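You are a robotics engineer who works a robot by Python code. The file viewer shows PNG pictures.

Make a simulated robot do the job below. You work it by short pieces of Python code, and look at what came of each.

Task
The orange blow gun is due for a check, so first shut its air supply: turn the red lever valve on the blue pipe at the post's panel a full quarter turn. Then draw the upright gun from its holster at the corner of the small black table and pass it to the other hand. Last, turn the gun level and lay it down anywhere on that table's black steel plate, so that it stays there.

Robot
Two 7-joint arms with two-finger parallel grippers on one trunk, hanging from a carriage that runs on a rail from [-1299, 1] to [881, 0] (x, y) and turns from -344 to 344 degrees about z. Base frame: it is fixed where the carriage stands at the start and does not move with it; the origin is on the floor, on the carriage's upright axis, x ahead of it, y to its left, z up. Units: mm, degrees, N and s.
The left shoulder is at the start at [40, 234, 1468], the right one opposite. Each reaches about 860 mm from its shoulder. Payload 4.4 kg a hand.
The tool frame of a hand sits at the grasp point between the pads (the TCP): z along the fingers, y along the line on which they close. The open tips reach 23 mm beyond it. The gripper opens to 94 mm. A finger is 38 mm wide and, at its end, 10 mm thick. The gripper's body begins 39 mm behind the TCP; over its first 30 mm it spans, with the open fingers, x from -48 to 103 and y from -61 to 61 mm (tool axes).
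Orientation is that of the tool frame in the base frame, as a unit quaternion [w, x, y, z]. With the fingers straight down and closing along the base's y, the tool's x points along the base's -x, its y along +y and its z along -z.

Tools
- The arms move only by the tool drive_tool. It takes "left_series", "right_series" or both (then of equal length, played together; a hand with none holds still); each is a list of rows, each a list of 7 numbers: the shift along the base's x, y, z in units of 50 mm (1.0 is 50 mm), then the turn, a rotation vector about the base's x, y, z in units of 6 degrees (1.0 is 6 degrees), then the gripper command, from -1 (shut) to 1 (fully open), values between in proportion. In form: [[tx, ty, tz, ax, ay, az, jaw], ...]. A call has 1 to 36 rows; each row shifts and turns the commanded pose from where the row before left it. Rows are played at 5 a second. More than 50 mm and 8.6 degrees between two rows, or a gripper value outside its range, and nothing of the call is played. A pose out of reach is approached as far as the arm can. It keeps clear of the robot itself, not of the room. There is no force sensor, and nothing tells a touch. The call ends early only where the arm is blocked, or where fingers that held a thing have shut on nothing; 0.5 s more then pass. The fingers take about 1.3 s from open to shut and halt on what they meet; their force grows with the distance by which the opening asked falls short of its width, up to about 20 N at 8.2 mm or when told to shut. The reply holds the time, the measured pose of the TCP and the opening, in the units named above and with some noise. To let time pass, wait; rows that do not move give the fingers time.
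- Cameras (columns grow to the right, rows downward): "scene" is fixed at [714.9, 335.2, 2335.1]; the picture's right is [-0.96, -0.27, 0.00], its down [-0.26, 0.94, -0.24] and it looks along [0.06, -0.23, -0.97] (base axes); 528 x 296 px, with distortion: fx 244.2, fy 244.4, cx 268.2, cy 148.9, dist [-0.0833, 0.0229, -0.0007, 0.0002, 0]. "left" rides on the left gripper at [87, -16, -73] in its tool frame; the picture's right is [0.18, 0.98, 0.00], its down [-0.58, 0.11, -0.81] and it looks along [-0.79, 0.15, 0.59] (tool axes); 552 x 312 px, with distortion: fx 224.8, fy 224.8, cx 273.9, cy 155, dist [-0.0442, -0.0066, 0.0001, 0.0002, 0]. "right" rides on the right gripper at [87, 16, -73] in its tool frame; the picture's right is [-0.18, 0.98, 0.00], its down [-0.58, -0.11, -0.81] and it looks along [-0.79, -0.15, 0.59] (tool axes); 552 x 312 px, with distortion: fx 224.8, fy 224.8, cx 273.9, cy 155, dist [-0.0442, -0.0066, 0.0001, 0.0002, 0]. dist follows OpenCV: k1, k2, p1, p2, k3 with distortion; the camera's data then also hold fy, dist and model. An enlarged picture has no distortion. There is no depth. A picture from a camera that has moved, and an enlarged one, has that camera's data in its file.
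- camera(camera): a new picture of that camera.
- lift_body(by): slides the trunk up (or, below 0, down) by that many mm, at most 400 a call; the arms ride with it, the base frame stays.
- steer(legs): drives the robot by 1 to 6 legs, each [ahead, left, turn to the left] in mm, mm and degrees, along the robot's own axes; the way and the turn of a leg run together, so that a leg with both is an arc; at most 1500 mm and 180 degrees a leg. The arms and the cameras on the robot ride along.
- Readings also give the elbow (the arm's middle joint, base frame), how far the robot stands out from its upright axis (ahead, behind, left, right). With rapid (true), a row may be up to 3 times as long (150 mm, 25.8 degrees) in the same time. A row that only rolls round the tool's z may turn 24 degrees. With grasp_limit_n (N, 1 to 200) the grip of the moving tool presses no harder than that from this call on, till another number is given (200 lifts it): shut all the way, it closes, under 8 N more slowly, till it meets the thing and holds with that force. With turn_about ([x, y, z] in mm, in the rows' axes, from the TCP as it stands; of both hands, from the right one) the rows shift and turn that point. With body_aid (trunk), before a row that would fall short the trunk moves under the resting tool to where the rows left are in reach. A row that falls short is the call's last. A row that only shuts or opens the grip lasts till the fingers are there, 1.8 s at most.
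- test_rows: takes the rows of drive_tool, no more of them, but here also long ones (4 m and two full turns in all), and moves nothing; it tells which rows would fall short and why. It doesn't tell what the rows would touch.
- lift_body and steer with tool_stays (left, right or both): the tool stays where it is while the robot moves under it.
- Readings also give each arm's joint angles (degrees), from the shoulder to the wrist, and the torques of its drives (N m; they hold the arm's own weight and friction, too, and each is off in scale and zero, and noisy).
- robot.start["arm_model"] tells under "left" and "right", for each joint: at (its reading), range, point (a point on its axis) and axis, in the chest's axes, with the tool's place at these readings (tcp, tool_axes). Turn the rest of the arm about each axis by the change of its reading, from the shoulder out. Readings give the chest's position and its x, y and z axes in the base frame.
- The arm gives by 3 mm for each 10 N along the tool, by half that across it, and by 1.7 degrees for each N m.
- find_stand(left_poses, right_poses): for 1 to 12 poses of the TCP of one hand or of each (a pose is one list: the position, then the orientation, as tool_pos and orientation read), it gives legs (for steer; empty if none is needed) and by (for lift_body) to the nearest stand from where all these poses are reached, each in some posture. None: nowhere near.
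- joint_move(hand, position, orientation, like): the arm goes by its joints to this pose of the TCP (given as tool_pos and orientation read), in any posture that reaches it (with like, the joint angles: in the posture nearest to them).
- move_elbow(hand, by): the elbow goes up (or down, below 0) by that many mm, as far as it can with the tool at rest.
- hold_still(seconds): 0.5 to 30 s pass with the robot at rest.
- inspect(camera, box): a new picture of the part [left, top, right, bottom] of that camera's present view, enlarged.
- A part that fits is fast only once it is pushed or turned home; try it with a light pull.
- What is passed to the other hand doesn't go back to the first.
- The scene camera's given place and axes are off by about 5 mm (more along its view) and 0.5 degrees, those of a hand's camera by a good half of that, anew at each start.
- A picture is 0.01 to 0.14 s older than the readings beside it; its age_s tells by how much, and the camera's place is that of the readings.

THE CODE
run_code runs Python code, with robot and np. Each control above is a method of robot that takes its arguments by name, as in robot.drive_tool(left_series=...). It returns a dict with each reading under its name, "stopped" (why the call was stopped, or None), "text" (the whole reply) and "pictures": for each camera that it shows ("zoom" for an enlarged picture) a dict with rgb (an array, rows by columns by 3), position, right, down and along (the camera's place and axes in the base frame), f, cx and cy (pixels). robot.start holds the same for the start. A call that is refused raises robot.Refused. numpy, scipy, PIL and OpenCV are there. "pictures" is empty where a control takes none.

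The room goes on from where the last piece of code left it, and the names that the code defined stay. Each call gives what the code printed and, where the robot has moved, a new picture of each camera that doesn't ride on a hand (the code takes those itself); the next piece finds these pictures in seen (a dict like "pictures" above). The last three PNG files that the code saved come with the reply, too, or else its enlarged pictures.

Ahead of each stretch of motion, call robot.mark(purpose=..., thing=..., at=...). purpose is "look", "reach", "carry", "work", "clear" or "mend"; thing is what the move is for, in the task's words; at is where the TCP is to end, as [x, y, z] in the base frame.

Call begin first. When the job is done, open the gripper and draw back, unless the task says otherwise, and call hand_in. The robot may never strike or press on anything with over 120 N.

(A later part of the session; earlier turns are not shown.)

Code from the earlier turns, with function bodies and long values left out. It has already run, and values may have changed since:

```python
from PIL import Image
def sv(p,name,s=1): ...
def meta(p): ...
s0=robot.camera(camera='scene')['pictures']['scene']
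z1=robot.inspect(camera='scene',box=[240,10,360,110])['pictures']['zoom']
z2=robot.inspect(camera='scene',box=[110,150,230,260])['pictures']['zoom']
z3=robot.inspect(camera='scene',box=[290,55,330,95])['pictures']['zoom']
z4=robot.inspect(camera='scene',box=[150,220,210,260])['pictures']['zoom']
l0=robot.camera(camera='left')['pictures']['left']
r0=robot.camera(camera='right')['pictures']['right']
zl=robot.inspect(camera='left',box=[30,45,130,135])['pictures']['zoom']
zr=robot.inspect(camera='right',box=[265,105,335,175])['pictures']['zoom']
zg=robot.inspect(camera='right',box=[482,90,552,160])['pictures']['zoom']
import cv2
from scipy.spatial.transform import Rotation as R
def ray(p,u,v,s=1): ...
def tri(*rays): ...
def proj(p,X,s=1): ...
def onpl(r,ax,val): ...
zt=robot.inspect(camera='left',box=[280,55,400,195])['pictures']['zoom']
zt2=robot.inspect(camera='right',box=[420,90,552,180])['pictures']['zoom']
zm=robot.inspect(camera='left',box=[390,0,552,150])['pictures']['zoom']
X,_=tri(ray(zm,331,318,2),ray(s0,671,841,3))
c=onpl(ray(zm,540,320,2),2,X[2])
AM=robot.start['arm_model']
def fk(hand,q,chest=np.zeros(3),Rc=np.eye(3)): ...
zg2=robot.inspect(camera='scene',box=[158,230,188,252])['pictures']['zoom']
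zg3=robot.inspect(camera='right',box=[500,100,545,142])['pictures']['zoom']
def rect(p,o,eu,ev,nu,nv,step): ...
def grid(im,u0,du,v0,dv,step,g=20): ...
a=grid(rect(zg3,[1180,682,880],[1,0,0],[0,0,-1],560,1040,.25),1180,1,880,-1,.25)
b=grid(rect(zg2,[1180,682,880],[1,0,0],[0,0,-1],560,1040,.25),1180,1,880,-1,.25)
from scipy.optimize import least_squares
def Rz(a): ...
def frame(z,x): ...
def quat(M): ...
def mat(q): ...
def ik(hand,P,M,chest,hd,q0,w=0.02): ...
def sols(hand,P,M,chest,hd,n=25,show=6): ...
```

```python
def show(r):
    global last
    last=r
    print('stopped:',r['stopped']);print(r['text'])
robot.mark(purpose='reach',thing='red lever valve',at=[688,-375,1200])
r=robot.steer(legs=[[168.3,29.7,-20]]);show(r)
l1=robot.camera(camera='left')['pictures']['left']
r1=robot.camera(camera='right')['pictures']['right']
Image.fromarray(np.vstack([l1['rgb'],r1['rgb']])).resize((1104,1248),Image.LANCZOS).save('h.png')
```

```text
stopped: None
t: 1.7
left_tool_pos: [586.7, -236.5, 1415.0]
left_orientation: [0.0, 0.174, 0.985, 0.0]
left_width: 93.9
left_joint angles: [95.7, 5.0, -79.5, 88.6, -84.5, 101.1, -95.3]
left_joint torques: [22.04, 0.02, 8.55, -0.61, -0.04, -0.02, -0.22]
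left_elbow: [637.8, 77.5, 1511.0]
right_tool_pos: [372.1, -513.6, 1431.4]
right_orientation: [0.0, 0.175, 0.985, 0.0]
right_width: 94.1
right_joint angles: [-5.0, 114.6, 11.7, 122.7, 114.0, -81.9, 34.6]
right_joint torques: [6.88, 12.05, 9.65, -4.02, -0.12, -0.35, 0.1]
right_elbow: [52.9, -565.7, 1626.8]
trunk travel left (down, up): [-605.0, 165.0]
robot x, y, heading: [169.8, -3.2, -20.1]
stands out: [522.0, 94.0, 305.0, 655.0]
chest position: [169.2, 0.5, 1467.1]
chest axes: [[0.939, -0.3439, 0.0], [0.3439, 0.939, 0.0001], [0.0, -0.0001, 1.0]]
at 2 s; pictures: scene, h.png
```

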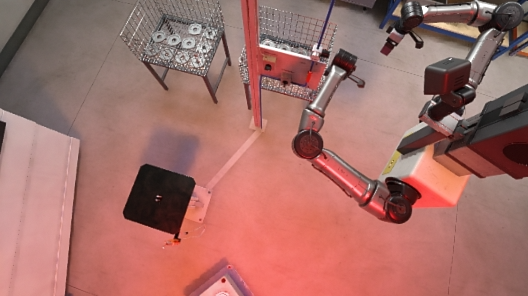

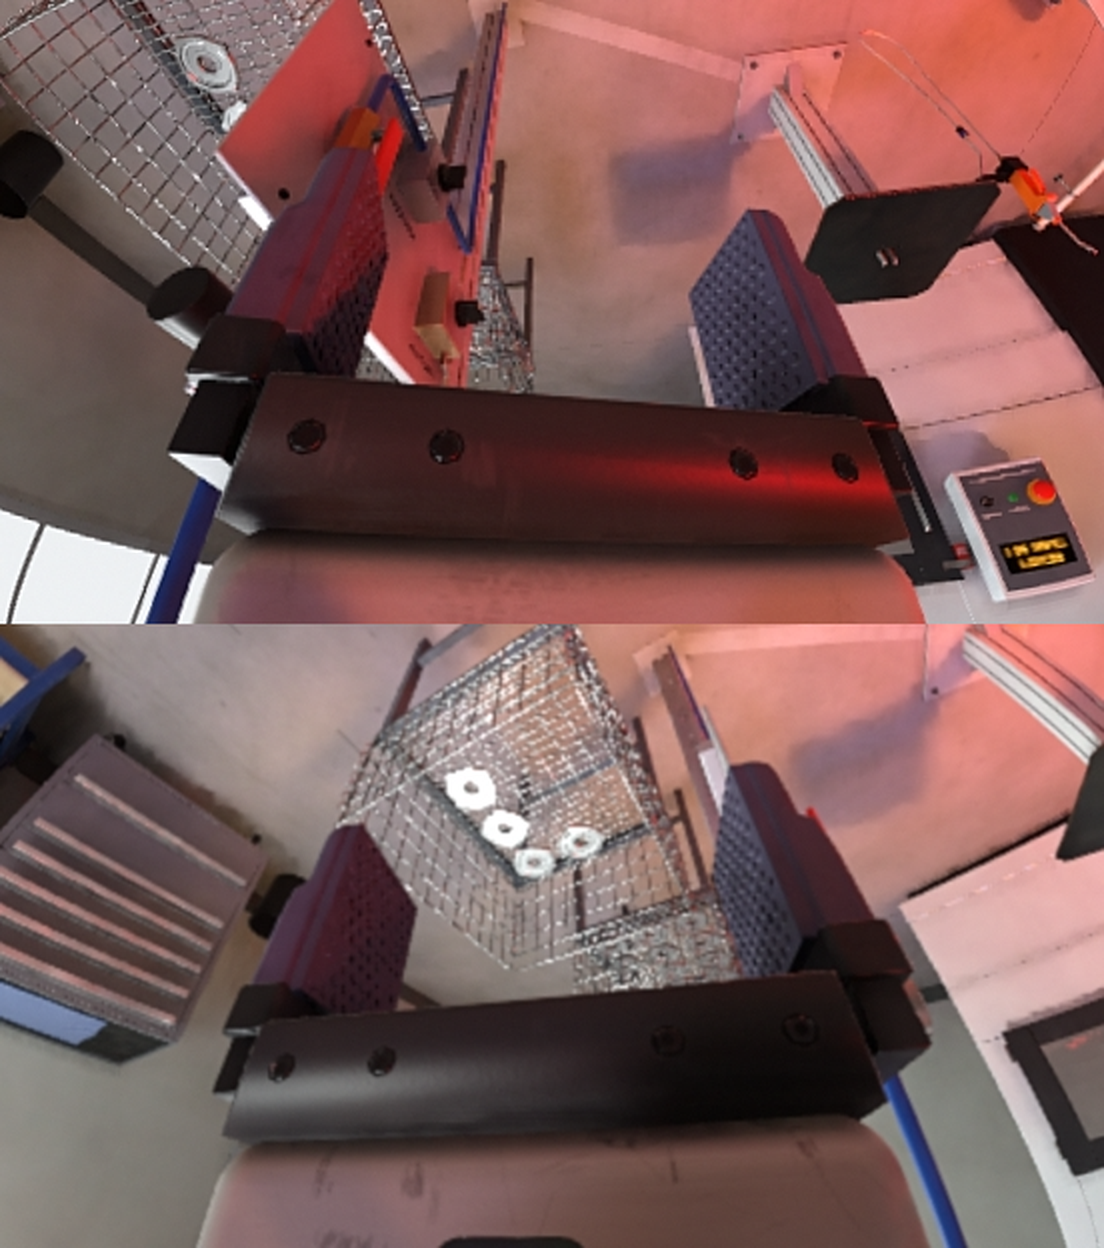

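```python
zg_l1=robot.inspect(camera='left',box=[470,55,552,135])['pictures']['zoom']
zv_l1=robot.inspect(camera='left',box=[120,15,250,120])['pictures']['zoom']
sv(zg_l1,'a.png',2);sv(zv_l1,'b.png',2)
def pose(h,r=None):
    r=r or last
    return np.array(r[h+'_tool_pos'],float),mat(r[h+'_orientation'])
def jaw(w): return float(np.clip(w/47-1,-1,1))
def rows_from(poses,jaws):
    out=[]
    for i in range(1,len(poses)):
        dp=(poses[i][0]-poses[i-1][0])/50
        dr=R.from_matrix(poses[i][1]@poses[i-1][1].T).as_rotvec(degrees=True)/6
        j=jaws if np.isscalar(jaws) else jaws[i-1]
        out.append([*map(float,dp),*map(float,dr),float(j)])
    return out
def ease(n):
    v=np.minimum(1,np.minimum((np.arange(n)+1)/3,(n-np.arange(n))/3));return np.r_[0,np.cumsum(v)/v.sum()]
def bez(P,s):
    P=[np.array(p,float) for p in P]
    while len(P)>1: P=[a*(1-s)+b*s for a,b in zip(P[:-1],P[1:])]
    return P[0]
def path(p0,M0,p1,M1,n,via=(),rs=(0,1)):
    rv=R.from_matrix(M1@M0.T).as_rotvec()
    return [(bez([p0,*via,p1],s),R.from_rotvec(rv*np.clip((s-rs[0])/(rs[1]-rs[0]),0,1)).as_matrix()@M0) for s in ease(n)]
def chk(rows):
    a=np.array(rows);print('rows',len(a),'max mm',round(np.linalg.norm(a[:,:3],axis=1).max()*50,1),'max deg',round(np.linalg.norm(a[:,3:6],axis=1).max()*6,1))
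Mv=frame([0,-1,0],[0,0,1])
rowsA=rows_from(path(*pose('left'),[688,-300,1203],Mv,19,via=[[640,-235,1260]]),np.linspace(1,jaw(70),19));chk(rowsA)
print(robot.test_rows(left_series=rowsA)['text'])
```

```text
rows 19 max mm 18.3 max deg 7.8
every row is in reach
at 2 s; pictures: scene, a.png, b.png
```

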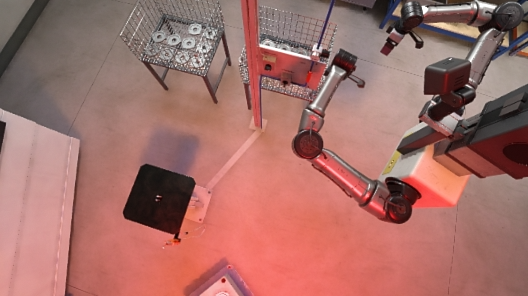

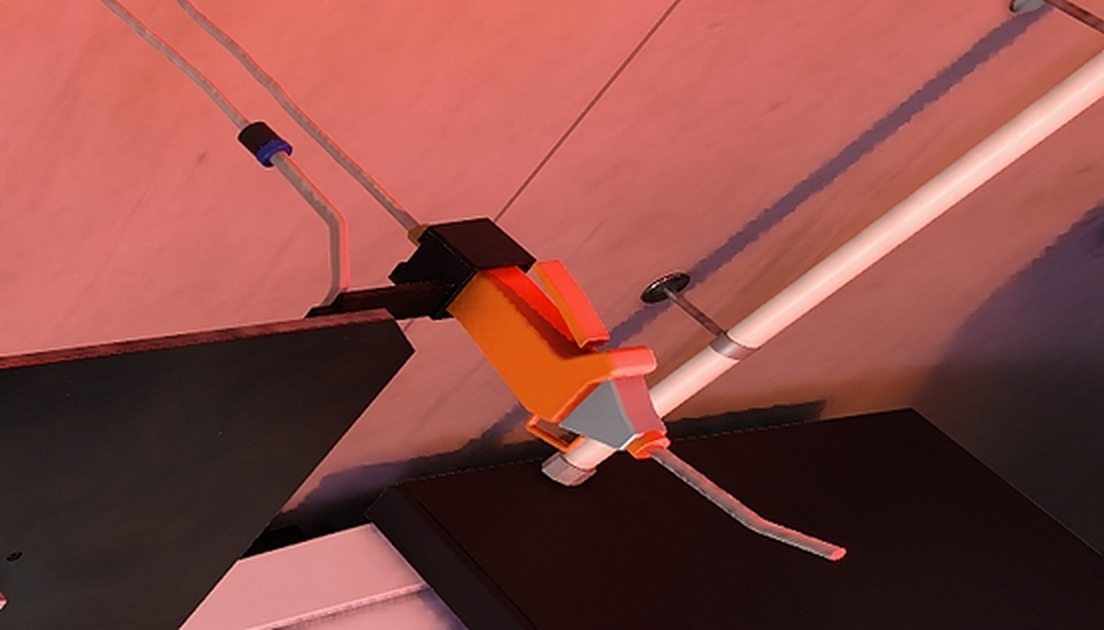

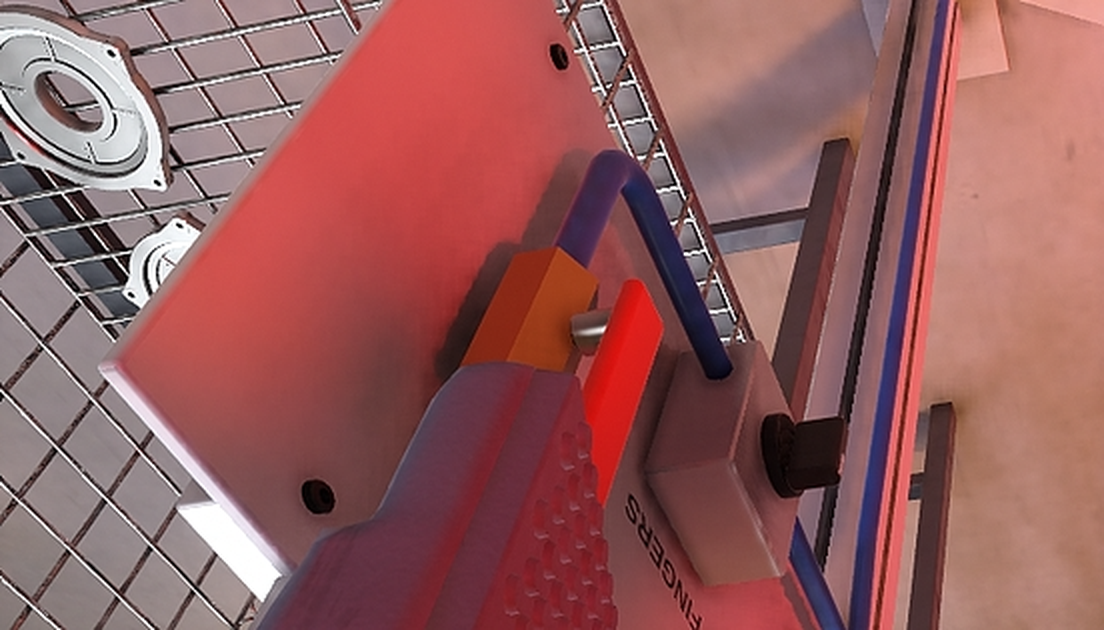

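```python
r=robot.drive_tool(left_series=rowsA);show(r)
l2=robot.camera(camera='left')['pictures']['left']
def zoomat(cam,X,hw,hh=None):
    p=robot.camera(camera=cam)['pictures'][cam];u,v=proj(p,X);hh=hh or hw*0.57
    H,W=p['rgb'].shape[:2]
    return robot.inspect(camera=cam,box=[int(max(0,u-hw)),int(max(0,v-hh)),int(min(W,u+hw)),int(min(H,v+hh))])['pictures']['zoom']
zv2=zoomat('left',[688,-390,1175],100)
sv(l2,'a.png',2);sv(zv2,'b.png',2)
```

```text
stopped: None
t: 6.0
left_tool_pos: [689.6, -298.7, 1202.2]
left_orientation: [-0.5, -0.499, 0.502, -0.5]
left_width: 71.1
left_joint angles: [38.7, 8.2, -49.2, 75.7, -70.9, 26.7, -74.2]
left_joint torques: [19.91, -4.21, 4.97, 6.97, 0.32, -0.26, -0.19]
left_elbow: [532.2, 148.4, 1188.8]
right_tool_pos: [372.5, -513.8, 1431.4]
right_orientation: [0.0, 0.175, 0.985, 0.0]
right_width: 94.1
right_joint angles: [-5.0, 114.6, 11.7, 122.7, 114.0, -81.9, 34.6]
right_joint torques: [7.47, 11.94, 9.79, -3.93, -0.11, -0.33, 0.04]
right_elbow: [51.7, -565.7, 1628.0]
left joints allow a turn about the tool's z of: [100.0, -340.0]
trunk travel left (down, up): [-605.0, 165.0]
robot x, y, heading: [167.3, 2.5, -20.0]
stands out: [643.0, 94.0, 346.0, 655.0]
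chest position: [169.5, -0.4, 1469.9]
chest axes: [[0.9388, -0.3443, 0.0001], [0.3443, 0.9388, 0.0], [-0.0001, 0.0001, 1.0]]
at 6 s; pictures: scene, a.png, b.png
```

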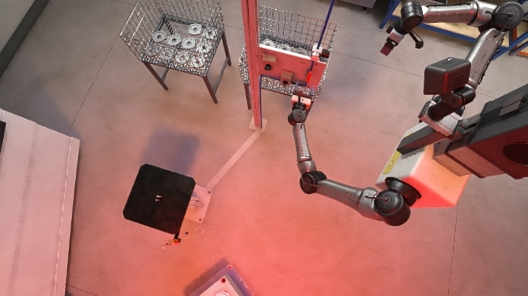

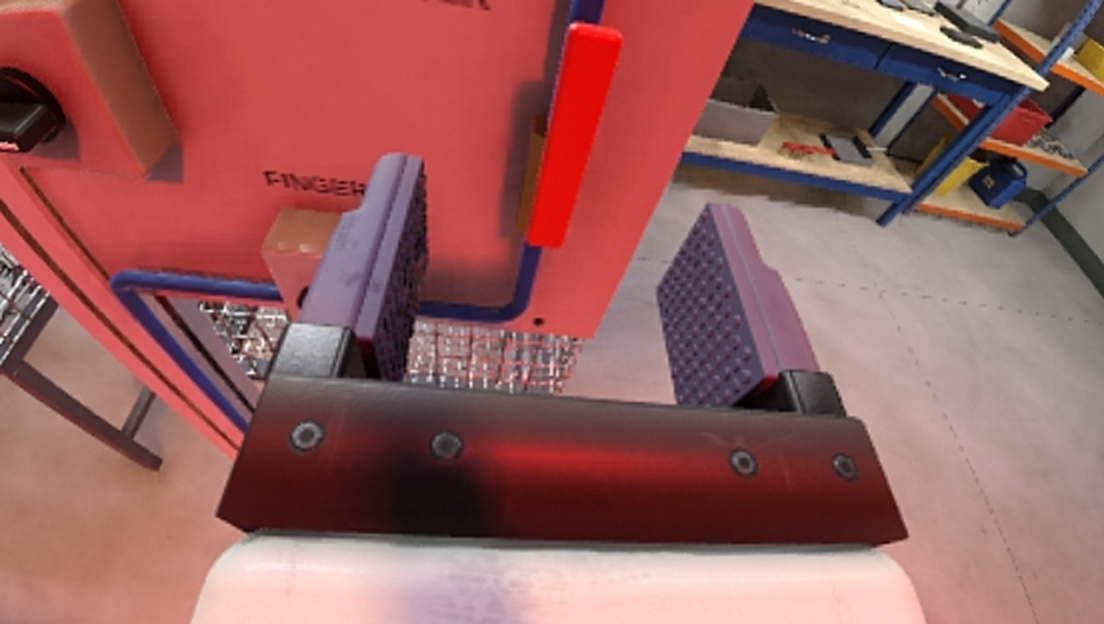

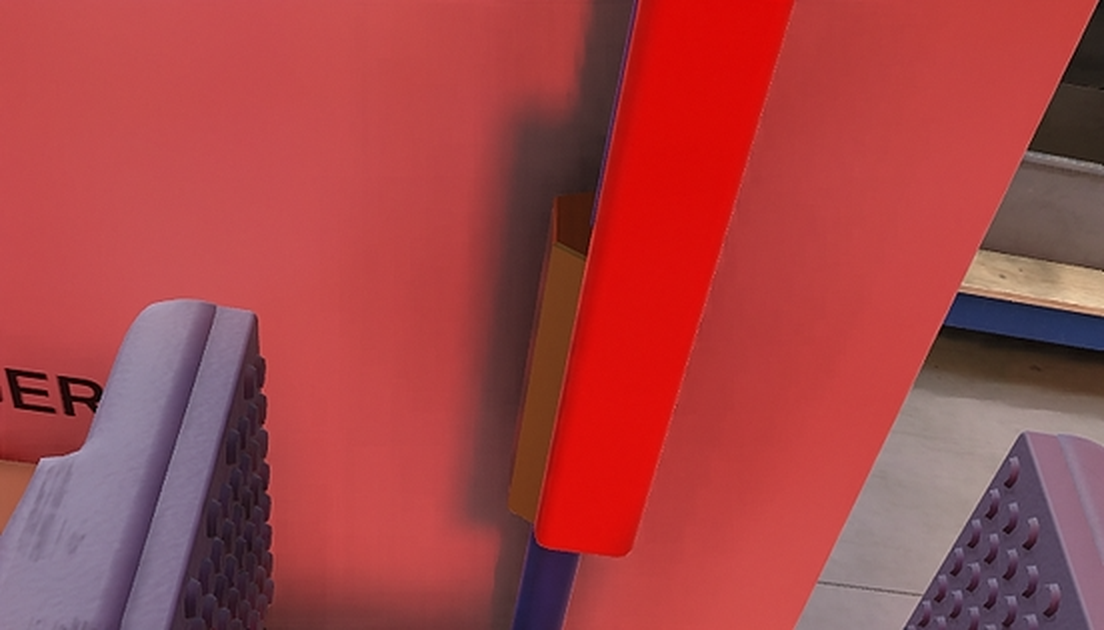

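```python
print('top front',tri(ray(zl,480,513,2),ray(l2,595,36,2)))
print('bot front',tri(ray(zl,672,281,2),ray(zv2,585,552,2),ray(zv_l1,652,303,2)))
print('stem base',tri(ray(zl,569,295,2),ray(zv_l1,579,335,2)))
print('screw top',tri(ray(zl,143,437,2),ray(zv_l1,323,495,2)))
print('screw bot',tri(ray(l2,538,321,2),ray(zv_l1,563,56,2)))
print('hex top corner +x front',tri(ray(zl,505,391,2),ray(zv2,553,241,2)))
print('hex bot corner +x front',tri(ray(zl,625,234,2),ray(zv2,509,510,2),ray(zv_l1,598,284,2)))
print('right cam',[onpl(ray(zr,*uv,2),0,686) for uv in [(672,512),(636,210),(573,256),(622,254)]])
a=grid(rect(l2,[740,-380,1250],[-1,0,0],[0,0,-1],400,640,.25),740,-1,1250,-1,.25)
b=grid(rect(zl,[740,-380,1250],[-1,0,0],[0,0,-1],400,640,.25),740,-1,1250,-1,.25)
c=grid(rect(zv_l1,[740,-380,1250],[-1,0,0],[0,0,-1],400,640,.25),740,-1,1250,-1,.25)
Image.fromarray(np.hstack([a,b,c])).save('a.png')
```

```text
top front (array([ 680.6, -375.1, 1237.9]), [3.4, 3.4])
bot front (array([ 679.8, -374. , 1147.4]), [2.1, 4.4, 2.5])
stem base (array([ 679.6, -394.8, 1161.4]), [0.4, 0.4])
screw top (array([ 660.3, -428.1, 1248.4]), [0.5, 0.5])
screw bot (array([ 661.2, -428.1, 1008.6]), [2.2, 2.2])
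hex top corner +x front (array([ 691.4, -401. , 1186.1]), [3.2, 3.2])
hex bot corner +x front (array([ 688.9, -403.9, 1120. ]), [1.2, 0.8, 1.9])
right cam [array([ 686. , -386.5, 1230.3]), array([ 686. , -386. , 1131.9]), array([ 686. , -403.9, 1145.5]), array([ 686. , -391.1, 1146.9])]
at 6 s; pictures: a.png
```

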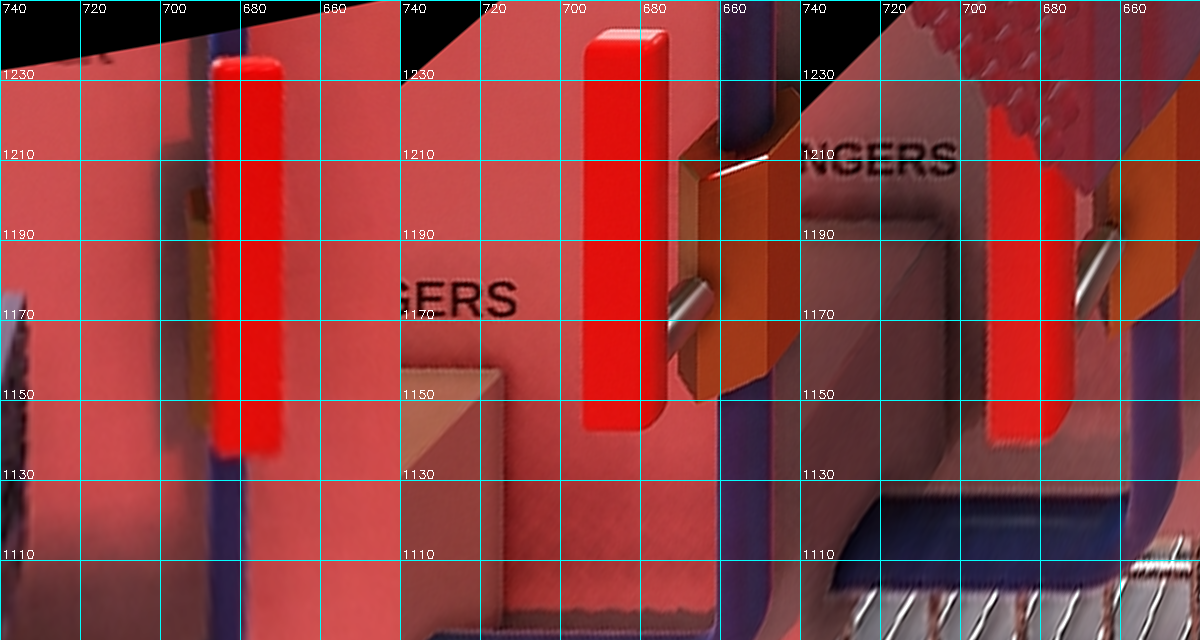

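```python
# observations: name -> list of (camera, picture, u, v, scale)
OBS={
'ltop':[('L',zl,478,514,2),('L',l2,595,34,2),('R',zr,683,510,2),('S',z3,529,260,2)],
'lbot':[('L',zl,672,281,2),('L',zv2,585,552,2),('L',zv_l1,652,303,2),('R',zr,645,212,2),('S',z3,483,405,2)],
'stem':[('L',zl,572,295,2),('L',zv_l1,581,335,2),('R',zr,573,256,2)],
'scrT':[('L',zl,143,437,2),('L',zv_l1,323,495,2),('R',zr,452,511,2),('S',z3,622,141,2)],
'scrB':[('L',l2,538,322,2),('L',zv_l1,563,56,2),('S',z3,502,475,2)],
'hexT':[('L',zl,505,391,2),('L',zv2,553,241,2)],
'hexB':[('L',zl,625,234,2),('L',zv2,509,510,2),('L',zv_l1,598,284,2)],
'boxTF':[('L',zl,801,405,2),('L',zv_l1,729,461,2),('S',z3,251,360,2)],
'panC':[('L',zv_l1,113,362,2),('S',z3,775,134,2),('R',zr,405,453,2)],
'ntip':[('R',zg,886,537,2),('S',z4,289,405,2),('L',zg_l1,839,553,2)],
'hTF-':[('R',zg3,421,194,2),('S',zg2,684,257,2),('L',zg_l1,474,272,2)],
'hTF+':[('R',zg3,526,181,2),('S',zg2,643,384,2),('L',zg_l1,536,260,2)],
'hBF-':[('R',zg3,345,110,2),('S',zg2,748,234,2),('L',zg_l1,428,226,2)],
'hTB-':[('R',zg3,345,266,2),('S',zg2,552,211,2),('L',zg_l1,433,319,2)],
'tc1':[('R',zg3,316,325,2),('S',zg2,538,132,2),('L',zg_l1,414,350,2)],
'pbolt':[('L',zm,331,318,2),('S',s0,671,841,3)],
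'fbolt1':[('L',zt,404,75,2),('S',z2,373.5,109.5,1)],
'fbolt2':[('L',zt,553,100,2),('S',z2,349,181,1)],
'tc2':[('L',zt,353,543,2),('S',z2,206,36,1)],
'tc3':[('L',zt,427,400,2),('S',z2,331,71,1),('R',zt2,147,288,2)],
'tc4':[('R',zt2,431,482,2),('S',z2,145,181,1)],
}
TOOLC={'L':np.array([87,-16,-73.]),'R':np.array([87,16,-73.])}
def toolpic(p,hand):
    P,M=pose(hand,robot.start);q=dict(p)
    q['position']=TOOLC['L' if hand=='left' else 'R']
    for k in('right','down','along'):q[k]=M.T@np.array(p[k])
    return q
tl=toolpic(l0,'left');tr=toolpic(r0,'right')
print(pose('left',robot.start)[1].T@(np.array(robot.start['pictures']['left']['position'])-pose('left',robot.start)[0]),pose('right',robot.start)[1].T@(np.array(robot.start['pictures']['right']['position'])-pose('right',robot.start)[0]))
def cor(p,d):
    C=np.column_stack([p['right'],p['down'],p['along']]);C2=C@cv2.Rodrigues(np.radians(np.array(d[3:6],float)))[0]
    q=dict(p);q['position']=np.array(p['position'])+C@d[:3];q['right'],q['down'],q['along']=C2.T;return q
def bundle():
    names=list(OBS);X0=[tri(*[ray(*o[1:]) for o in OBS[n]])[0] for n in names]
    pid=sorted({(o[0],tuple(np.round(np.array(o[1]['position'])/15))) for n in names for o in OBS[n]})
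    def un(x): return {'L':x[0:6],'R':x[6:12],'S':x[12:18]},x[18:22],x[22:].reshape(-1,3)
    def f(x):
        D,g,X=un(x);res=[D['L']/[3,3,3,.3,.3,.3],D['R']/[3,3,3,.3,.3,.3],D['S']/[5,5,9,.5,.5,.5]]
        for n,Xi in zip(names,X):
            for c,p,u,v,s in OBS[n]:
                sig=np.hypot(1.0,0.6*p['f']/np.linalg.norm(Xi-p['position']))
                res.append((proj(cor(p,D[c]),Xi,s)-[u,v])/s/sig)
        for c,p,uvs in(('L',tl,[(306,436),(446,446),(743,463),(845,467)]),('R',tr,[(282,443),(381,437),(667,417),(801,404)])):
            for y,uv in zip((-g[2],-g[3],g[3],g[2]),uvs): res.append((proj(cor(p,D[c]),[g[0],y,g[1]],2)-uv)/1.5)
        for c,p,lst in(('L',tl,[(374,152,-47),(748,211,47),(421,157,-35.5),(708,204,35.5)]),('R',tr,[(362,203,-47),(731,141,47)])):
            for u,v,y in lst:
                o,d=ray(cor(p,D[c]),u,v,2);res.append([((o+d*(23-o[2])/d[2])[1]-y)/1.0])
        return np.concatenate(res)
    s=least_squares(f,np.r_[np.zeros(18),25,-45,45,22,np.ravel(X0)],loss='soft_l1')
    D,g,X=un(s.x);print({k:np.round(v,2).tolist() for k,v in D.items()},np.round(g,1),'rms',np.sqrt(np.mean(s.fun**2)))
    return D,dict(zip(names,np.round(X,1)))
D,PT=bundle()
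for k,v in PT.items():print(k,v)
```

```text
[ 86.5        -16.54816705 -74.06705183] [ 87.45699429  15.25699429 -71.60571399]
{'L': [-3.2, -3.86, 4.41, 0.1, -0.23, 0.31], 'R': [0.24, -0.74, 1.35, -0.11, 0.25, 0.18], 'S': [0.39, 0.47, 4.16, 0.41, 0.46, -0.3]} [ 24.3 -46.3  39.9  21.9] rms 0.8757587744524148
ltop [ 682.3 -382.1 1233.4]
lbot [ 681.6 -381.3 1138.8]
stem [ 681.7 -401.2 1150.7]
scrT [ 661.4 -434.3 1240. ]
scrB [ 663.  -435.8  997.1]
hexT [ 693.6 -409.2 1179.5]
hexB [ 692.  -411.7 1110.2]
boxTF [ 773.6 -403.7 1088.7]
panC [ 611.4 -438.4 1258.6]
ntip [1191.2  673.4  965.5]
hTF- [1195.4  659.   724.4]
hTF+ [1194.   689.3  725.1]
hBF- [1193.3  658.2  683.1]
hTB- [1230.2  658.   724.2]
tc1 [1232.8  637.2  746.9]
pbolt [884.6 929.6 310.8]
fbolt1 [1274.1  317.6   14.8]
fbolt2 [1274.8  578.7   15.8]
tc2 [1571.   262.6  744.1]
tc3 [1230.   262.2  748.6]
tc4 [1568.5  634.   751.1]
at 6 s; pictures: none, as the robot has not moved
```

```python
robot.mark(purpose='reach',thing='red lever valve',at=[682,-376,1208])
rows=rows_from(path(*pose('left'),[682,-376,1208],Mv,6,via=[[682,-335,1208]]),np.linspace(jaw(66),jaw(44),6));chk(rows)
r=robot.drive_tool(left_series=rows);show(r)
l3=robot.camera(camera='left')['pictures']['left']
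zs3=robot.inspect(camera='scene',box=[285,55,335,105])['pictures']['zoom']
sv(l3,'a.png',2);sv(zs3,'b.png',2)
for k in('ltop','lbot','scrT','scrB'):print(k,proj(cor(l3,D['L']),PT[k],2))
```

```text
rows 6 max mm 19.7 max deg 0.1
stopped: None
t: 7.7
left_tool_pos: [681.8, -377.2, 1208.1]
left_orientation: [0.499, 0.501, -0.499, 0.501]
left_width: 43.9
left_joint angles: [42.7, -3.4, -48.6, 62.1, -70.6, 26.4, -79.6]
left_joint torques: [21.55, -6.86, 3.92, 7.38, 0.31, -0.27, -0.18]
left_elbow: [522.0, 69.8, 1209.0]
right_tool_pos: [372.5, -513.6, 1431.3]
right_orientation: [0.0, 0.175, 0.985, 0.0]
right_width: 94.1
right_joint angles: [-5.0, 114.6, 11.7, 122.7, 114.0, -81.9, 34.6]
right_joint torques: [7.46, 11.73, 10.26, -3.82, -0.09, -0.35, 0.11]
right_elbow: [51.7, -565.7, 1628.0]
left joints allow a turn about the tool's z of: [90.0, -340.0]
trunk travel left (down, up): [-605.0, 165.0]
robot x, y, heading: [167.3, 2.5, -20.0]
stands out: [649.0, 94.0, 300.0, 655.0]
chest position: [169.5, -0.2, 1469.9]
chest axes: [[0.9389, -0.3443, 0.0], [0.3443, 0.9389, 0.0001], [0.0, -0.0001, 1.0]]
ltop [577.85668763 208.61698712]
lbot [522.45193646 403.1757054 ]
scrT [649.08532255  75.36500038]
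scrB [525.23853943 417.99329741]
at 8 s; pictures: scene, a.png, b.png
```

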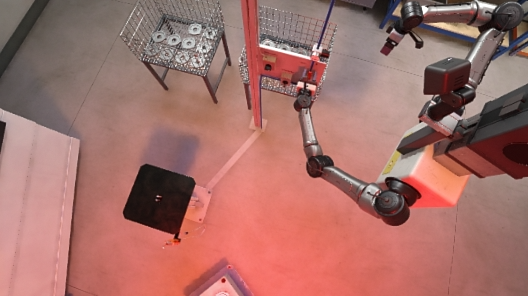

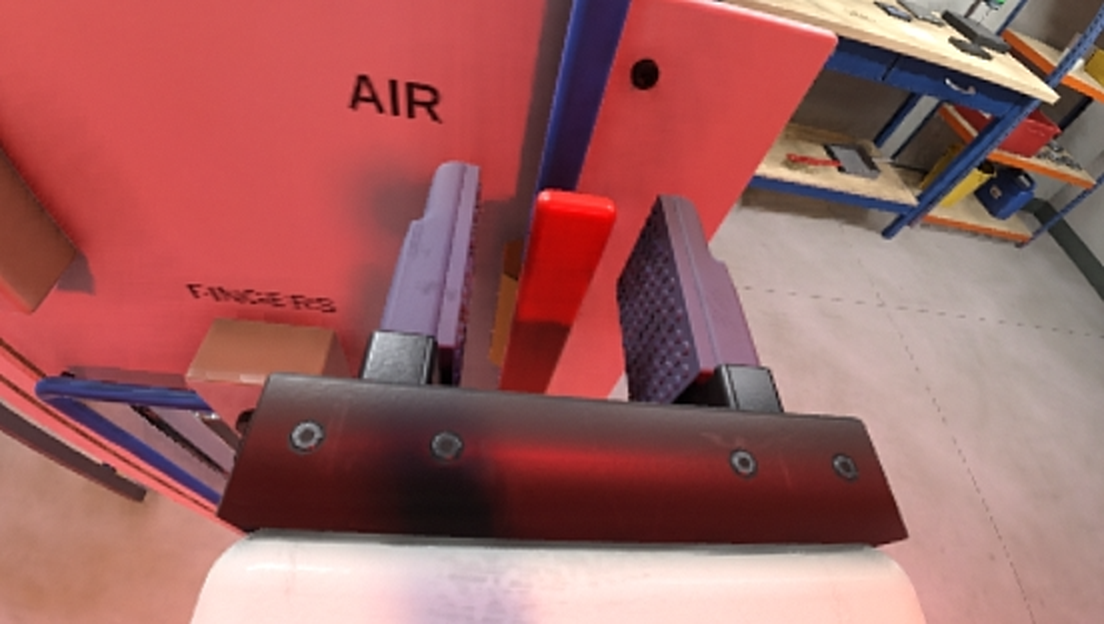

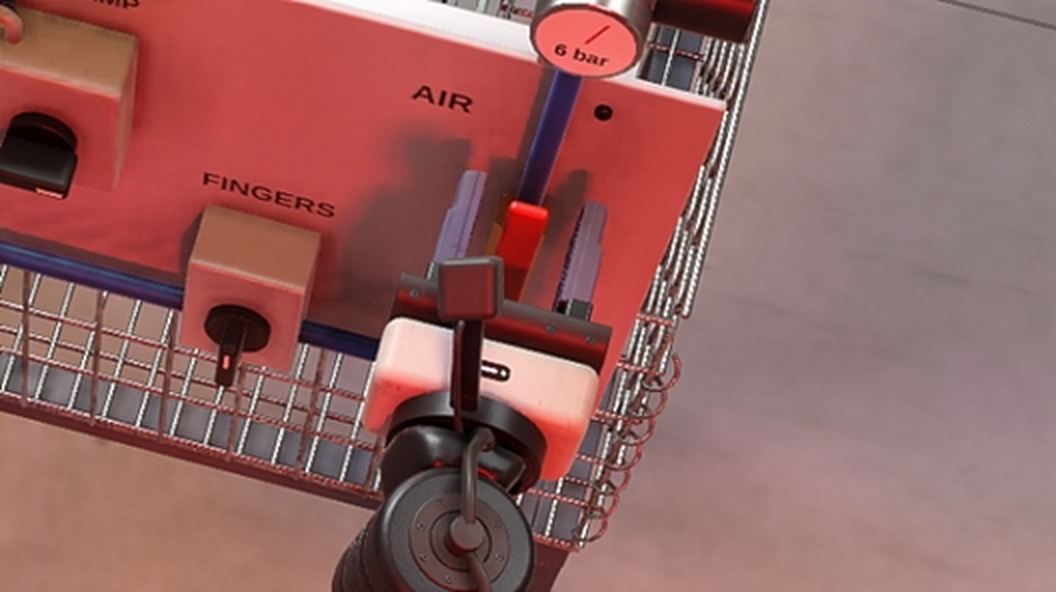

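```python
OBS['ltop'].append(('L',l3,577,205,2));OBS['scrT'].append(('L',l3,645,77,2));OBS['panC'].append(('L',l3,836,40,2))
D,PT=bundle();print(PT['ltop'],PT['lbot'],PT['stem'])
AX=np.array([681.8,-377,1149.5])
P,M=pose('left')
print(robot.test_rows(left_series=[[0,0,0,0,-1.02,0,-1]]*15,turn_about=list(map(float,(AX-P)*[1,0,1])))['text'])
robot.mark(purpose='work',thing='red lever valve',at=[623,-377,1149.5])
r=robot.drive_tool(left_series=[[0,0,0,0,0,0,-1]]);print(r['left_width'],r['left_tool_pos'],r['left_joint torques'])
r=robot.drive_tool(left_series=[[0,0,0,0,-.4,0,-1],[0,0,0,0,-.6,0,-1]],turn_about=list(map(float,(AX-P)*[1,0,1])));show(r)
print(R.from_matrix(pose('left')[1]@Mv.T).as_rotvec(degrees=True))
l4=robot.camera(camera='left')['pictures']['left'];sv(l4,'a.png',2)
```

```text
{'L': [-2.97, -3.73, 4.4, 0.11, -0.24, 0.31], 'R': [0.05, -0.65, 1.36, -0.09, 0.25, 0.19], 'S': [-0.04, -0.24, 5.28, 0.39, 0.48, -0.31]} [ 25.  -46.6  39.5  21.6] rms 0.8678167979779101
[ 682.3 -382.3 1233.4] [ 681.6 -381.3 1138.7] [ 681.8 -401.3 1150.4]
every row is in reach
17.7 [680.6, -377.3, 1209.0] [20.62, -8.68, 3.6, 7.39, 0.53, 0.2, -0.14]
stopped: None
t: 9.5
left_tool_pos: [676.6, -377.2, 1209.0]
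left_orientation: [0.475, 0.476, -0.522, 0.525]
left_width: 17.7
left_joint angles: [42.1, -3.3, -48.7, 63.3, -72.1, 25.8, -83.7]
left_joint torques: [20.73, -8.89, 3.13, 8.81, 0.37, 0.14, -0.25]
left_elbow: [519.5, 71.7, 1204.4]
right_tool_pos: [372.2, -512.6, 1431.1]
right_orientation: [0.0, 0.175, 0.985, 0.0]
right_width: 94.1
right_joint angles: [-5.0, 114.6, 11.7, 122.7, 114.0, -81.9, 34.6]
right_joint torques: [7.6, 11.94, 10.49, -3.82, -0.13, -0.32, 0.15]
right_elbow: [51.7, -565.7, 1628.0]
left joints allow a turn about the tool's z of: [90.0, -350.0]
trunk travel left (down, up): [-605.0, 165.0]
robot x, y, heading: [167.3, 2.5, -20.0]
stands out: [640.0, 94.0, 300.0, 655.0]
chest position: [169.7, -0.3, 1469.9]
chest axes: [[0.9388, -0.3443, 0.0002], [0.3443, 0.9388, 0.0002], [-0.0003, -0.0001, 1.0]]
[-0.11461793 -5.50166042  0.22923585]
at 9 s; pictures: scene, a.png
```

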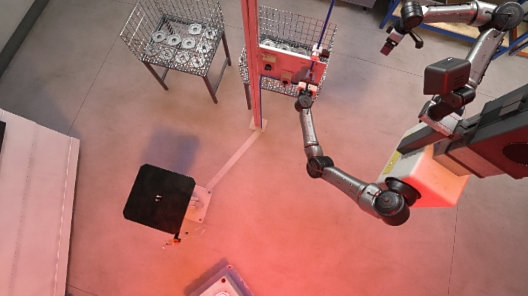

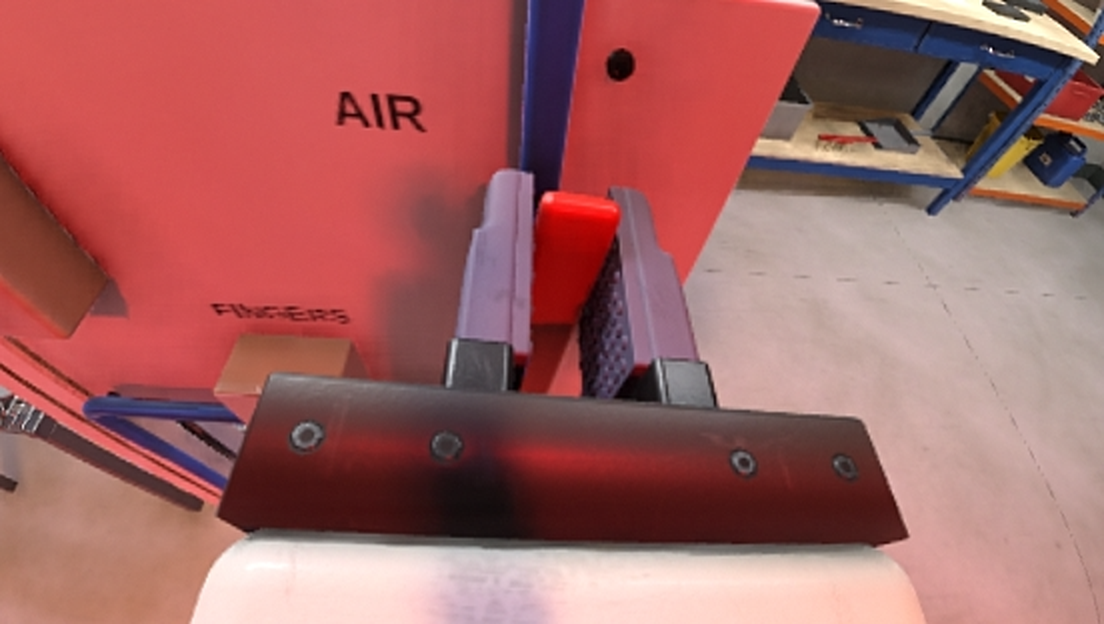

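```python
P,M=pose('left')
st=np.array([4]+[6.5]*11+[5,3,1.5]);print(st.sum())
r=robot.drive_tool(left_series=[[0,0,0,0,float(-a/6),0,-1] for a in st],turn_about=list(map(float,(AX-P)*[1,0,1])));show(r)
print(R.from_matrix(pose('left')[1]@Mv.T).as_rotvec(degrees=True))
l5=robot.camera(camera='left')['pictures']['left'];sv(l5,'a.png',2)
zs5=robot.inspect(camera='scene',box=[285,50,335,100])['pictures']['zoom'];sv(zs5,'b.png',2)
```

```text
85.0
stopped: None
t: 12.8
left_tool_pos: [623.2, -377.2, 1151.5]
left_orientation: [0.005, 0.005, -0.706, 0.708]
left_width: 17.7
left_joint angles: [28.5, -10.6, -36.1, 64.6, -86.5, 32.9, -172.9]
left_joint torques: [14.42, -11.67, -1.37, 8.33, 0.26, 0.92, -0.34]
left_elbow: [440.9, 56.5, 1160.1]
right_tool_pos: [372.7, -512.8, 1431.3]
right_orientation: [0.001, 0.175, 0.985, 0.0]
right_width: 94.1
right_joint angles: [-5.1, 114.6, 11.6, 122.7, 113.9, -81.8, 34.6]
right_joint torques: [7.29, 11.58, 10.17, -3.65, -0.18, -0.28, 0.16]
right_elbow: [51.7, -565.7, 1628.0]
left joints allow a turn about the tool's z of: [0.0, -360.0]
trunk travel left (down, up): [-605.0, 165.0]
robot x, y, heading: [167.3, 2.5, -20.0]
stands out: [586.0, 94.0, 301.0, 655.0]
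chest position: [170.0, 0.6, 1469.4]
chest axes: [[0.9388, -0.3443, 0.0009], [0.3443, 0.9388, 0.0001], [-0.0009, 0.0002, 1.0]]
[ -0.12705063 -89.18954171   0.12705063]
at 13 s; pictures: scene, a.png, b.png
```

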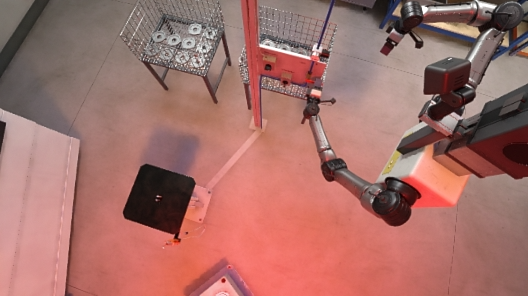

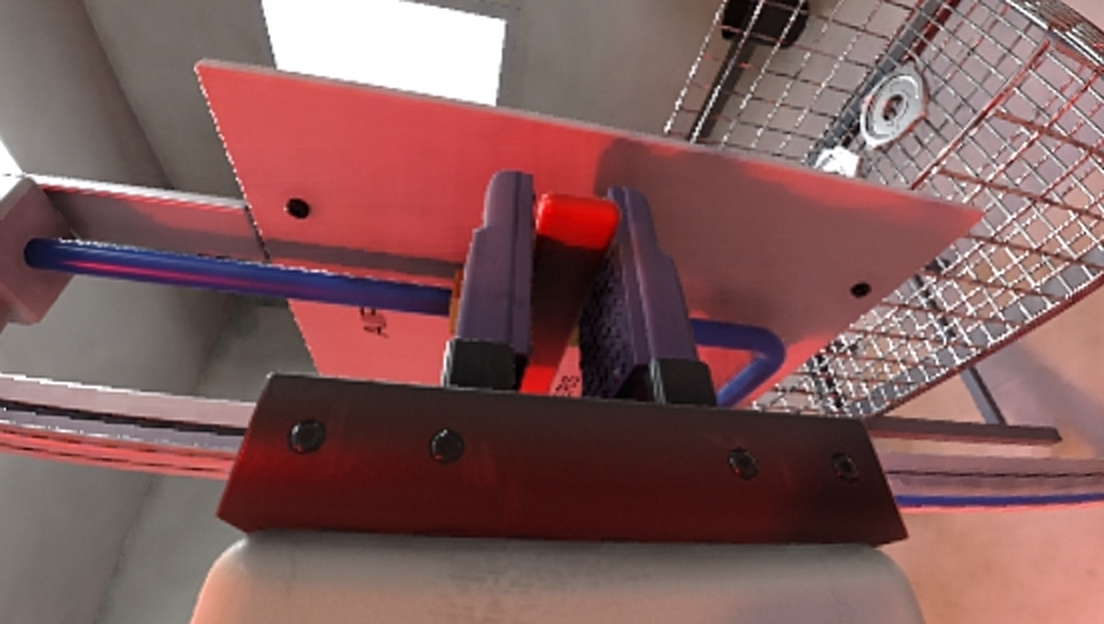

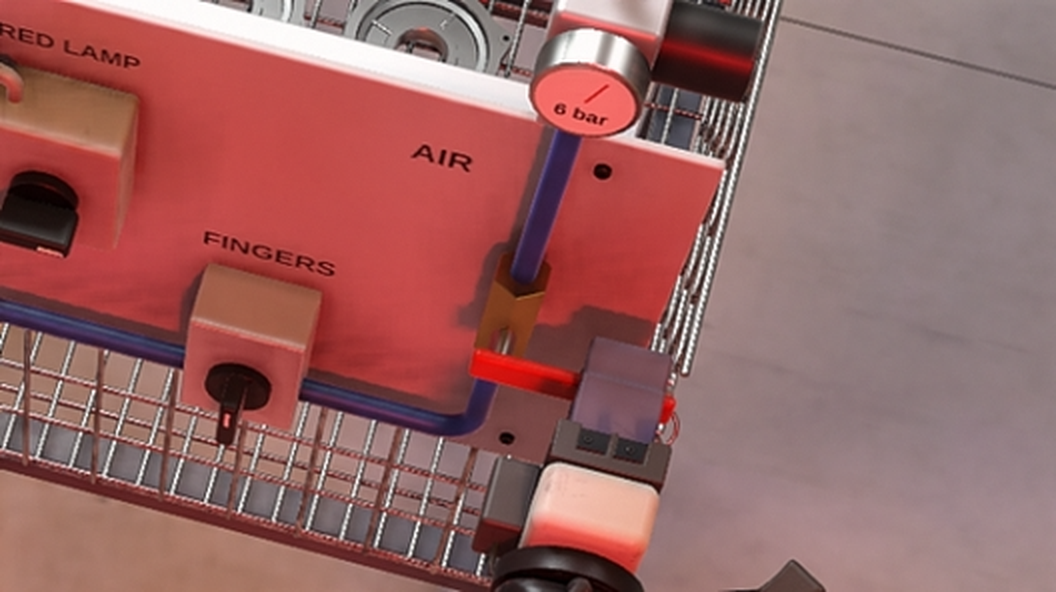

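```python
P,M=pose('left')
rows=[[0,0,0,0,-1/6,0,-1]]*2;ta=list(map(float,(AX-P)*[1,0,1]))
t=robot.test_rows(left_series=rows,turn_about=ta)['text'];print(t)
if 'every row' in t:
    r=robot.drive_tool(left_series=rows,turn_about=ta);show(r)
    print(R.from_matrix(pose('left')[1]@Mv.T).as_rotvec(degrees=True))
zs6=robot.inspect(camera='scene',box=[298,65,328,90])['pictures']['zoom']
a=grid(rect(cor(zs6,D['S']),[720,-382,1260],[-1,0,0],[0,0,-1],640,640,.25),720,-1,1260,-1,.25)
b=grid(rect(cor(z3,D['S']),[720,-382,1260],[-1,0,0],[0,0,-1],640,640,.25),720,-1,1260,-1,.25)
Image.fromarray(np.hstack([a,b])).save('a.png')
```

```text
every row is in reach
stopped: None
t: 13.5
left_tool_pos: [624.4, -378.7, 1150.2]
left_orientation: [0.0, 0.001, 0.708, -0.706]
left_width: 17.7
left_joint angles: [28.5, -10.3, -36.5, 64.8, -86.9, 32.7, -173.0]
left_joint torques: [12.89, -10.42, -1.41, 6.61, 0.2, 1.29, -0.24]
left_elbow: [443.5, 59.1, 1163.4]
right_tool_pos: [374.0, -514.5, 1431.3]
right_orientation: [0.001, 0.175, 0.985, 0.0]
right_width: 94.1
right_joint angles: [-5.1, 114.6, 11.6, 122.7, 113.9, -81.8, 34.6]
right_joint torques: [7.64, 12.25, 10.41, -3.75, -0.06, -0.3, 0.14]
right_elbow: [50.7, -567.8, 1627.6]
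left joints allow a turn about the tool's z of: [0.0, -360.0]
trunk travel left (down, up): [-605.0, 165.0]
robot x, y, heading: [167.3, 2.5, -20.0]
stands out: [585.0, 94.0, 301.0, 656.0]
chest position: [170.4, 0.2, 1469.3]
chest axes: [[0.9388, -0.3444, 0.0014], [0.3444, 0.9388, -0.0003], [-0.0012, 0.0007, 1.0]]
[ 6.36614550e-02 -9.00809588e+01 -1.90984365e-01]
at 14 s; pictures: scene, a.png
```

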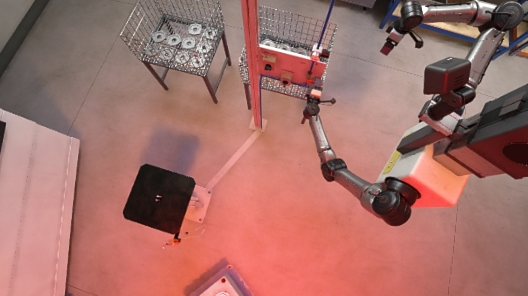

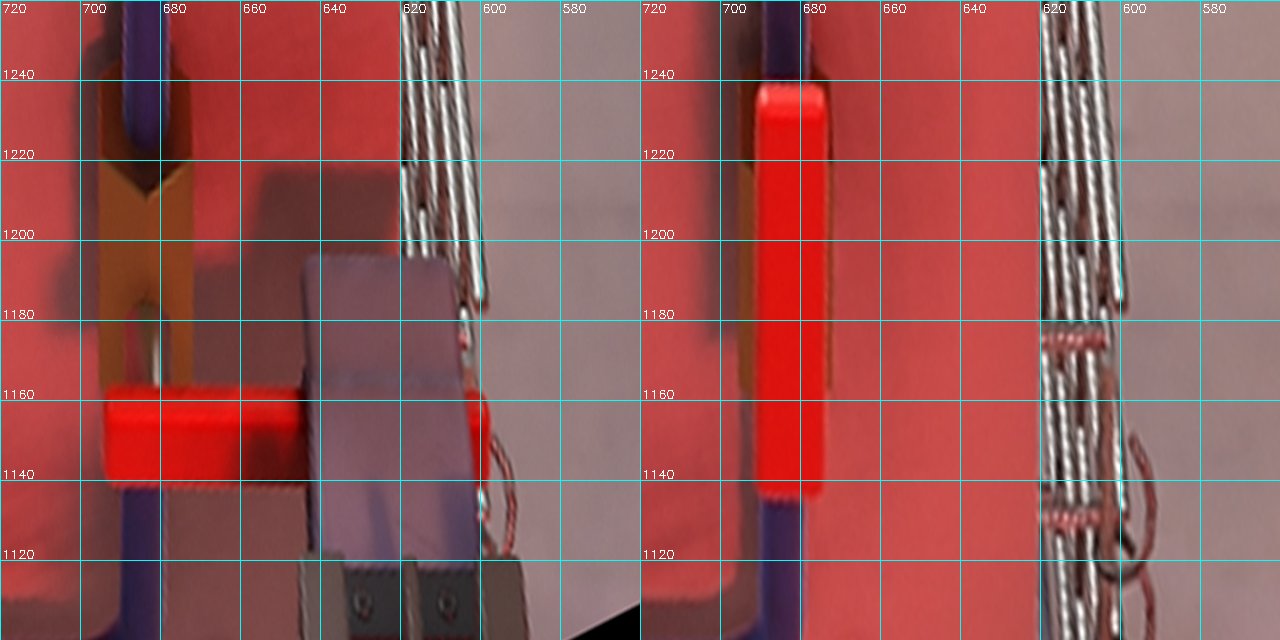

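```python
FS=np.array([875,0,1069.]);FH=45
ch=np.array(last['chest position']);hd=np.degrees(np.arctan2(last['chest axes'][0][1],last['chest axes'][0][0]))
def tocur(P,M): T=Rz(hd-FH);return T@(np.array(P,float)-FS)+ch,T@M
ML=frame([1,0,0],[0,0,1]);MR=frame([0,1,0],[0,0,-1])
PL1,ML1=tocur([1085,674,820],ML);PR1,MR1=tocur([1208,535,915],MR);print(PL1,PR1)
P,M=pose('left')
pl=[(P,M),(P+[0,15,0],M),(P+[0,45,0],M)]
n=17;rv=R.from_matrix(ML1@M.T).as_rotvec()
v=np.minimum(1,(n-np.arange(n))/3);ss=np.cumsum(v)/v.sum()
pl+=[(bez([P+[0,45,0],[640,-110,1170],PL1],s),R.from_rotvec(rv*s).as_matrix()@M) for s in ss]
pr=path(*pose('right'),PR1,MR1,26,via=[[410,-330,1410],[520,-140,1340]])
pl+=[pl[-1]]*(len(pr)-len(pl))
rowsL=rows_from(pl,np.r_[[jaw(50)]*2,np.linspace(jaw(50),jaw(76),6),[jaw(76)]*18]);rowsR=rows_from(pr,1);chk(rowsL);chk(rowsR)
def spheres(hand,q,ch,hd):
    p,M,pts,_=fk(hand,q,ch,Rz(hd));S=[]
    for s in np.linspace(0.2,1,6):S.append((*(pts[1]*(1-s)+pts[3]*s),68))
    for s in np.linspace(0,1,7):S.append((*(pts[3]*(1-s)+pts[5]*s),52))
    for t,rr in(([0,0,-100],50),([0,35,-60],35),([0,-35,-60],35),([87,0,-73],35),([0,45,5],22),([0,-45,5],22)):S.append((*(p+M@t),rr))
    return np.array(S)
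BOX={'panel':([595,-450,950],[1070,-365,1400]),'pipe':([670,-430,1400],[695,-405,2500]),'post':([990,-490,0],[1070,-400,2500]),'table':([1200,260,0],[1605,640,750])}
def sim(pl,pr,ch,hd):
    ql=np.array(last['left_joint angles']);qr=np.array(last['right_joint angles'])
    for i,(a,b) in enumerate(zip(pl,pr)):
        ql,el=ik('left',*a,ch,hd,ql);qr,er=ik('right',*b,ch,hd,qr)
        A=spheres('left',ql,ch,hd);B=spheres('right',qr,ch,hd)
        dd=(np.linalg.norm(A[:,None,:3]-B[None,:,:3],axis=2)-A[:,None,3]-B[None,:,3]).min()
        db=lambda S:min((np.linalg.norm(S[:,:3]-np.clip(S[:,:3],*bx),axis=1)-S[:,3]).min() for bx in BOX.values())
        if i%2==0 or i==len(pl)-1:print(i,'arm-arm',round(dd),'L',round(db(A)),'R',round(db(B)),round(el),round(er),np.round(qr))
sim(pl,pr,ch,hd)
print(robot.test_rows(left_series=rowsL,right_series=rowsR)['text'])
```

```text
[ 870.23926372   92.94160318 1220.3       ] [ 795.81212177  -77.08957203 1315.3       ]
rows 26 max mm 37.2 max deg 5.8
rows 26 max mm 33.6 max deg 4.1
0 arm-arm 296 L -22 R 186 2 0 [ -5. 114.  12. 123. 114. -82.  34.]
2 arm-arm 299 L 4 R 181 0 0 [ -5. 114.  13. 127. 113. -78.  37.]
4 arm-arm 288 L 58 R 170 0 0 [ -7. 115.  17. 134. 109. -69.  44.]
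6 arm-arm 273 L 111 R 156 0 0 [-12. 118.  21. 140. 102. -58.  52.]
8 arm-arm 262 L 162 R 143 0 6 [-19. 125.  25. 144.  92. -45.  64.]
10 arm-arm 255 L 213 R 106 0 20 [-29. 131.  33. 144.  77. -39.  79.]
12 arm-arm 253 L 264 R 81 0 24 [-51. 131.  54. 144.  59. -49.  90.]
14 arm-arm 264 L 314 R 88 0 13 [-66. 136.  65. 144.  42. -58.  99.]
16 arm-arm 284 L 363 R 110 0 0 [-66. 146.  59. 142.  24. -59. 113.]
18 arm-arm 310 L 404 R 100 0 37 [-66. 147.  56. 136.  12. -51. 116.]
20 arm-arm 308 L 412 R 85 0 81 [-66. 147.  54. 131.   1. -44. 120.]
22 arm-arm 303 L 412 R 75 0 128 [-66. 147.  54. 125. -11. -38. 125.]
24 arm-arm 304 L 412 R 56 0 180 [-66. 147.  53. 120. -23. -33. 133.]
26 arm-arm 306 L 412 R 43 0 207 [-66. 147.  53. 117. -29. -32. 137.]
right hand would fall short: row 8, 9, 10, 11, 12, 13, 21, 22, 23, 24, 25, 26 (row 8: joint 4 at its end (1 is at the shoulder); short by 13.0 mm and 2.0 degrees; another posture of the arm reaches the last pose; with body_aid the robot looks for a place from which the rows are in reach)
at 14 s; pictures: scene
```

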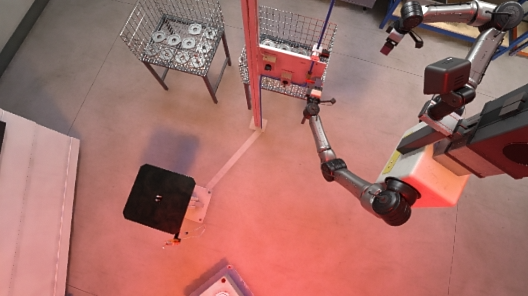

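```python
qr0=np.array(last['right_joint angles'])
db=lambda S:min((np.linalg.norm(S[:,:3]-np.clip(S[:,:3],*bx),axis=1)-S[:,3]).min() for bx in BOX.values())
qF,e=ik('right',PR1,MR1,ch,hd,[58,9,-55,100,3,-32,45]);print(np.round(qF),e)
for qt in (qF,[10,15,-35,115,0,-25,35],[0,12,-35,115,0,-15,25],[20,10,-50,115,0,-15,30],[30,12,-55,112,0,-20,40]):
    qt=np.array(qt,float);out=[]
    a=fk('right',qr0,ch,Rz(hd))[0];b,Mb,pts,_=fk('right',qt,ch,Rz(hd))
    for s in np.linspace(0,1,11):
        q=qr0+(qt-qr0)*s;p=fk('right',q,ch,Rz(hd))[0]
        out.append((round(db(spheres('right',q,ch,hd))),round(np.linalg.norm(np.cross(p-a,b-a))/np.linalg.norm(b-a)),round(p[2])))
    print(np.round(qt),np.round(b),np.round(Mb[:,2],2),np.round(Mb[:,0],2),'elbow',np.round(pts[3]));print('   ',out)
```

```text
[ 49.   6. -59.  87.  -1. -25.  44.] 0.0016280624153431661
[ 49.   6. -59.  87.  -1. -25.  44.] [ 796.  -77. 1315.] [ 0.91  0.42 -0.  ] [-0.  0. -1.] elbow [ 401. -344. 1238.]
    [(187, 0, 1431), (177, 61, 1395), (172, 122, 1350), (156, 180, 1300), (121, 229, 1252), (67, 262, 1214), (2, 271, 1193), (-50, 250, 1193), (-39, 198, 1217), (32, 113, 1259), (87, 0, 1315)]
[ 10.  15. -35. 115.   0. -25.  35.] [ 633. -196. 1215.] [ 0.97  0.23 -0.  ] [-0.07  0.28 -0.96] elbow [ 183. -339. 1113.]
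    [(187, 0, 1431), (176, 57, 1385), (165, 108, 1335), (148, 151, 1285), (120, 183, 1238), (83, 200, 1197), (47, 200, 1168), (15, 180, 1153), (-14, 140, 1155), (22, 79, 1175), (88, 0, 1215)]
[  0.  12. -35. 115.   0. -15.  25.] [ 590. -158. 1178.] [0.96 0.27 0.05] [-0.02  0.27 -0.96] elbow [ 130. -299. 1099.]
    [(187, 0, 1431), (175, 61, 1378), (164, 116, 1321), (147, 162, 1265), (122, 195, 1212), (93, 212, 1166), (68, 210, 1132), (45, 188, 1115), (14, 145, 1115), (63, 81, 1136), (132, 0, 1178)]
[ 20.  10. -50. 115.   0. -15.  30.] [ 622.  -58. 1297.] [0.81 0.53 0.25] [ 0.14  0.25 -0.96] elbow [ 250. -323. 1126.]
    [(187, 0, 1431), (176, 60, 1381), (162, 118, 1327), (138, 170, 1273), (101, 211, 1225), (61, 235, 1189), (25, 238, 1169), (-18, 217, 1169), (31, 170, 1191), (117, 96, 1235), (188, 0, 1297)]
[ 30.  12. -55. 112.   0. -20.  40.] [ 651.  -54. 1306.] [0.81 0.56 0.17] [ 0.05  0.22 -0.97] elbow [ 298. -353. 1156.]
    [(187, 0, 1431), (177, 58, 1385), (164, 115, 1334), (139, 166, 1283), (99, 207, 1237), (47, 233, 1203), (5, 238, 1184), (-22, 218, 1185), (13, 171, 1207), (104, 98, 1249), (160, 0, 1306)]
at 14 s; pictures: none, as the robot has not moved
```

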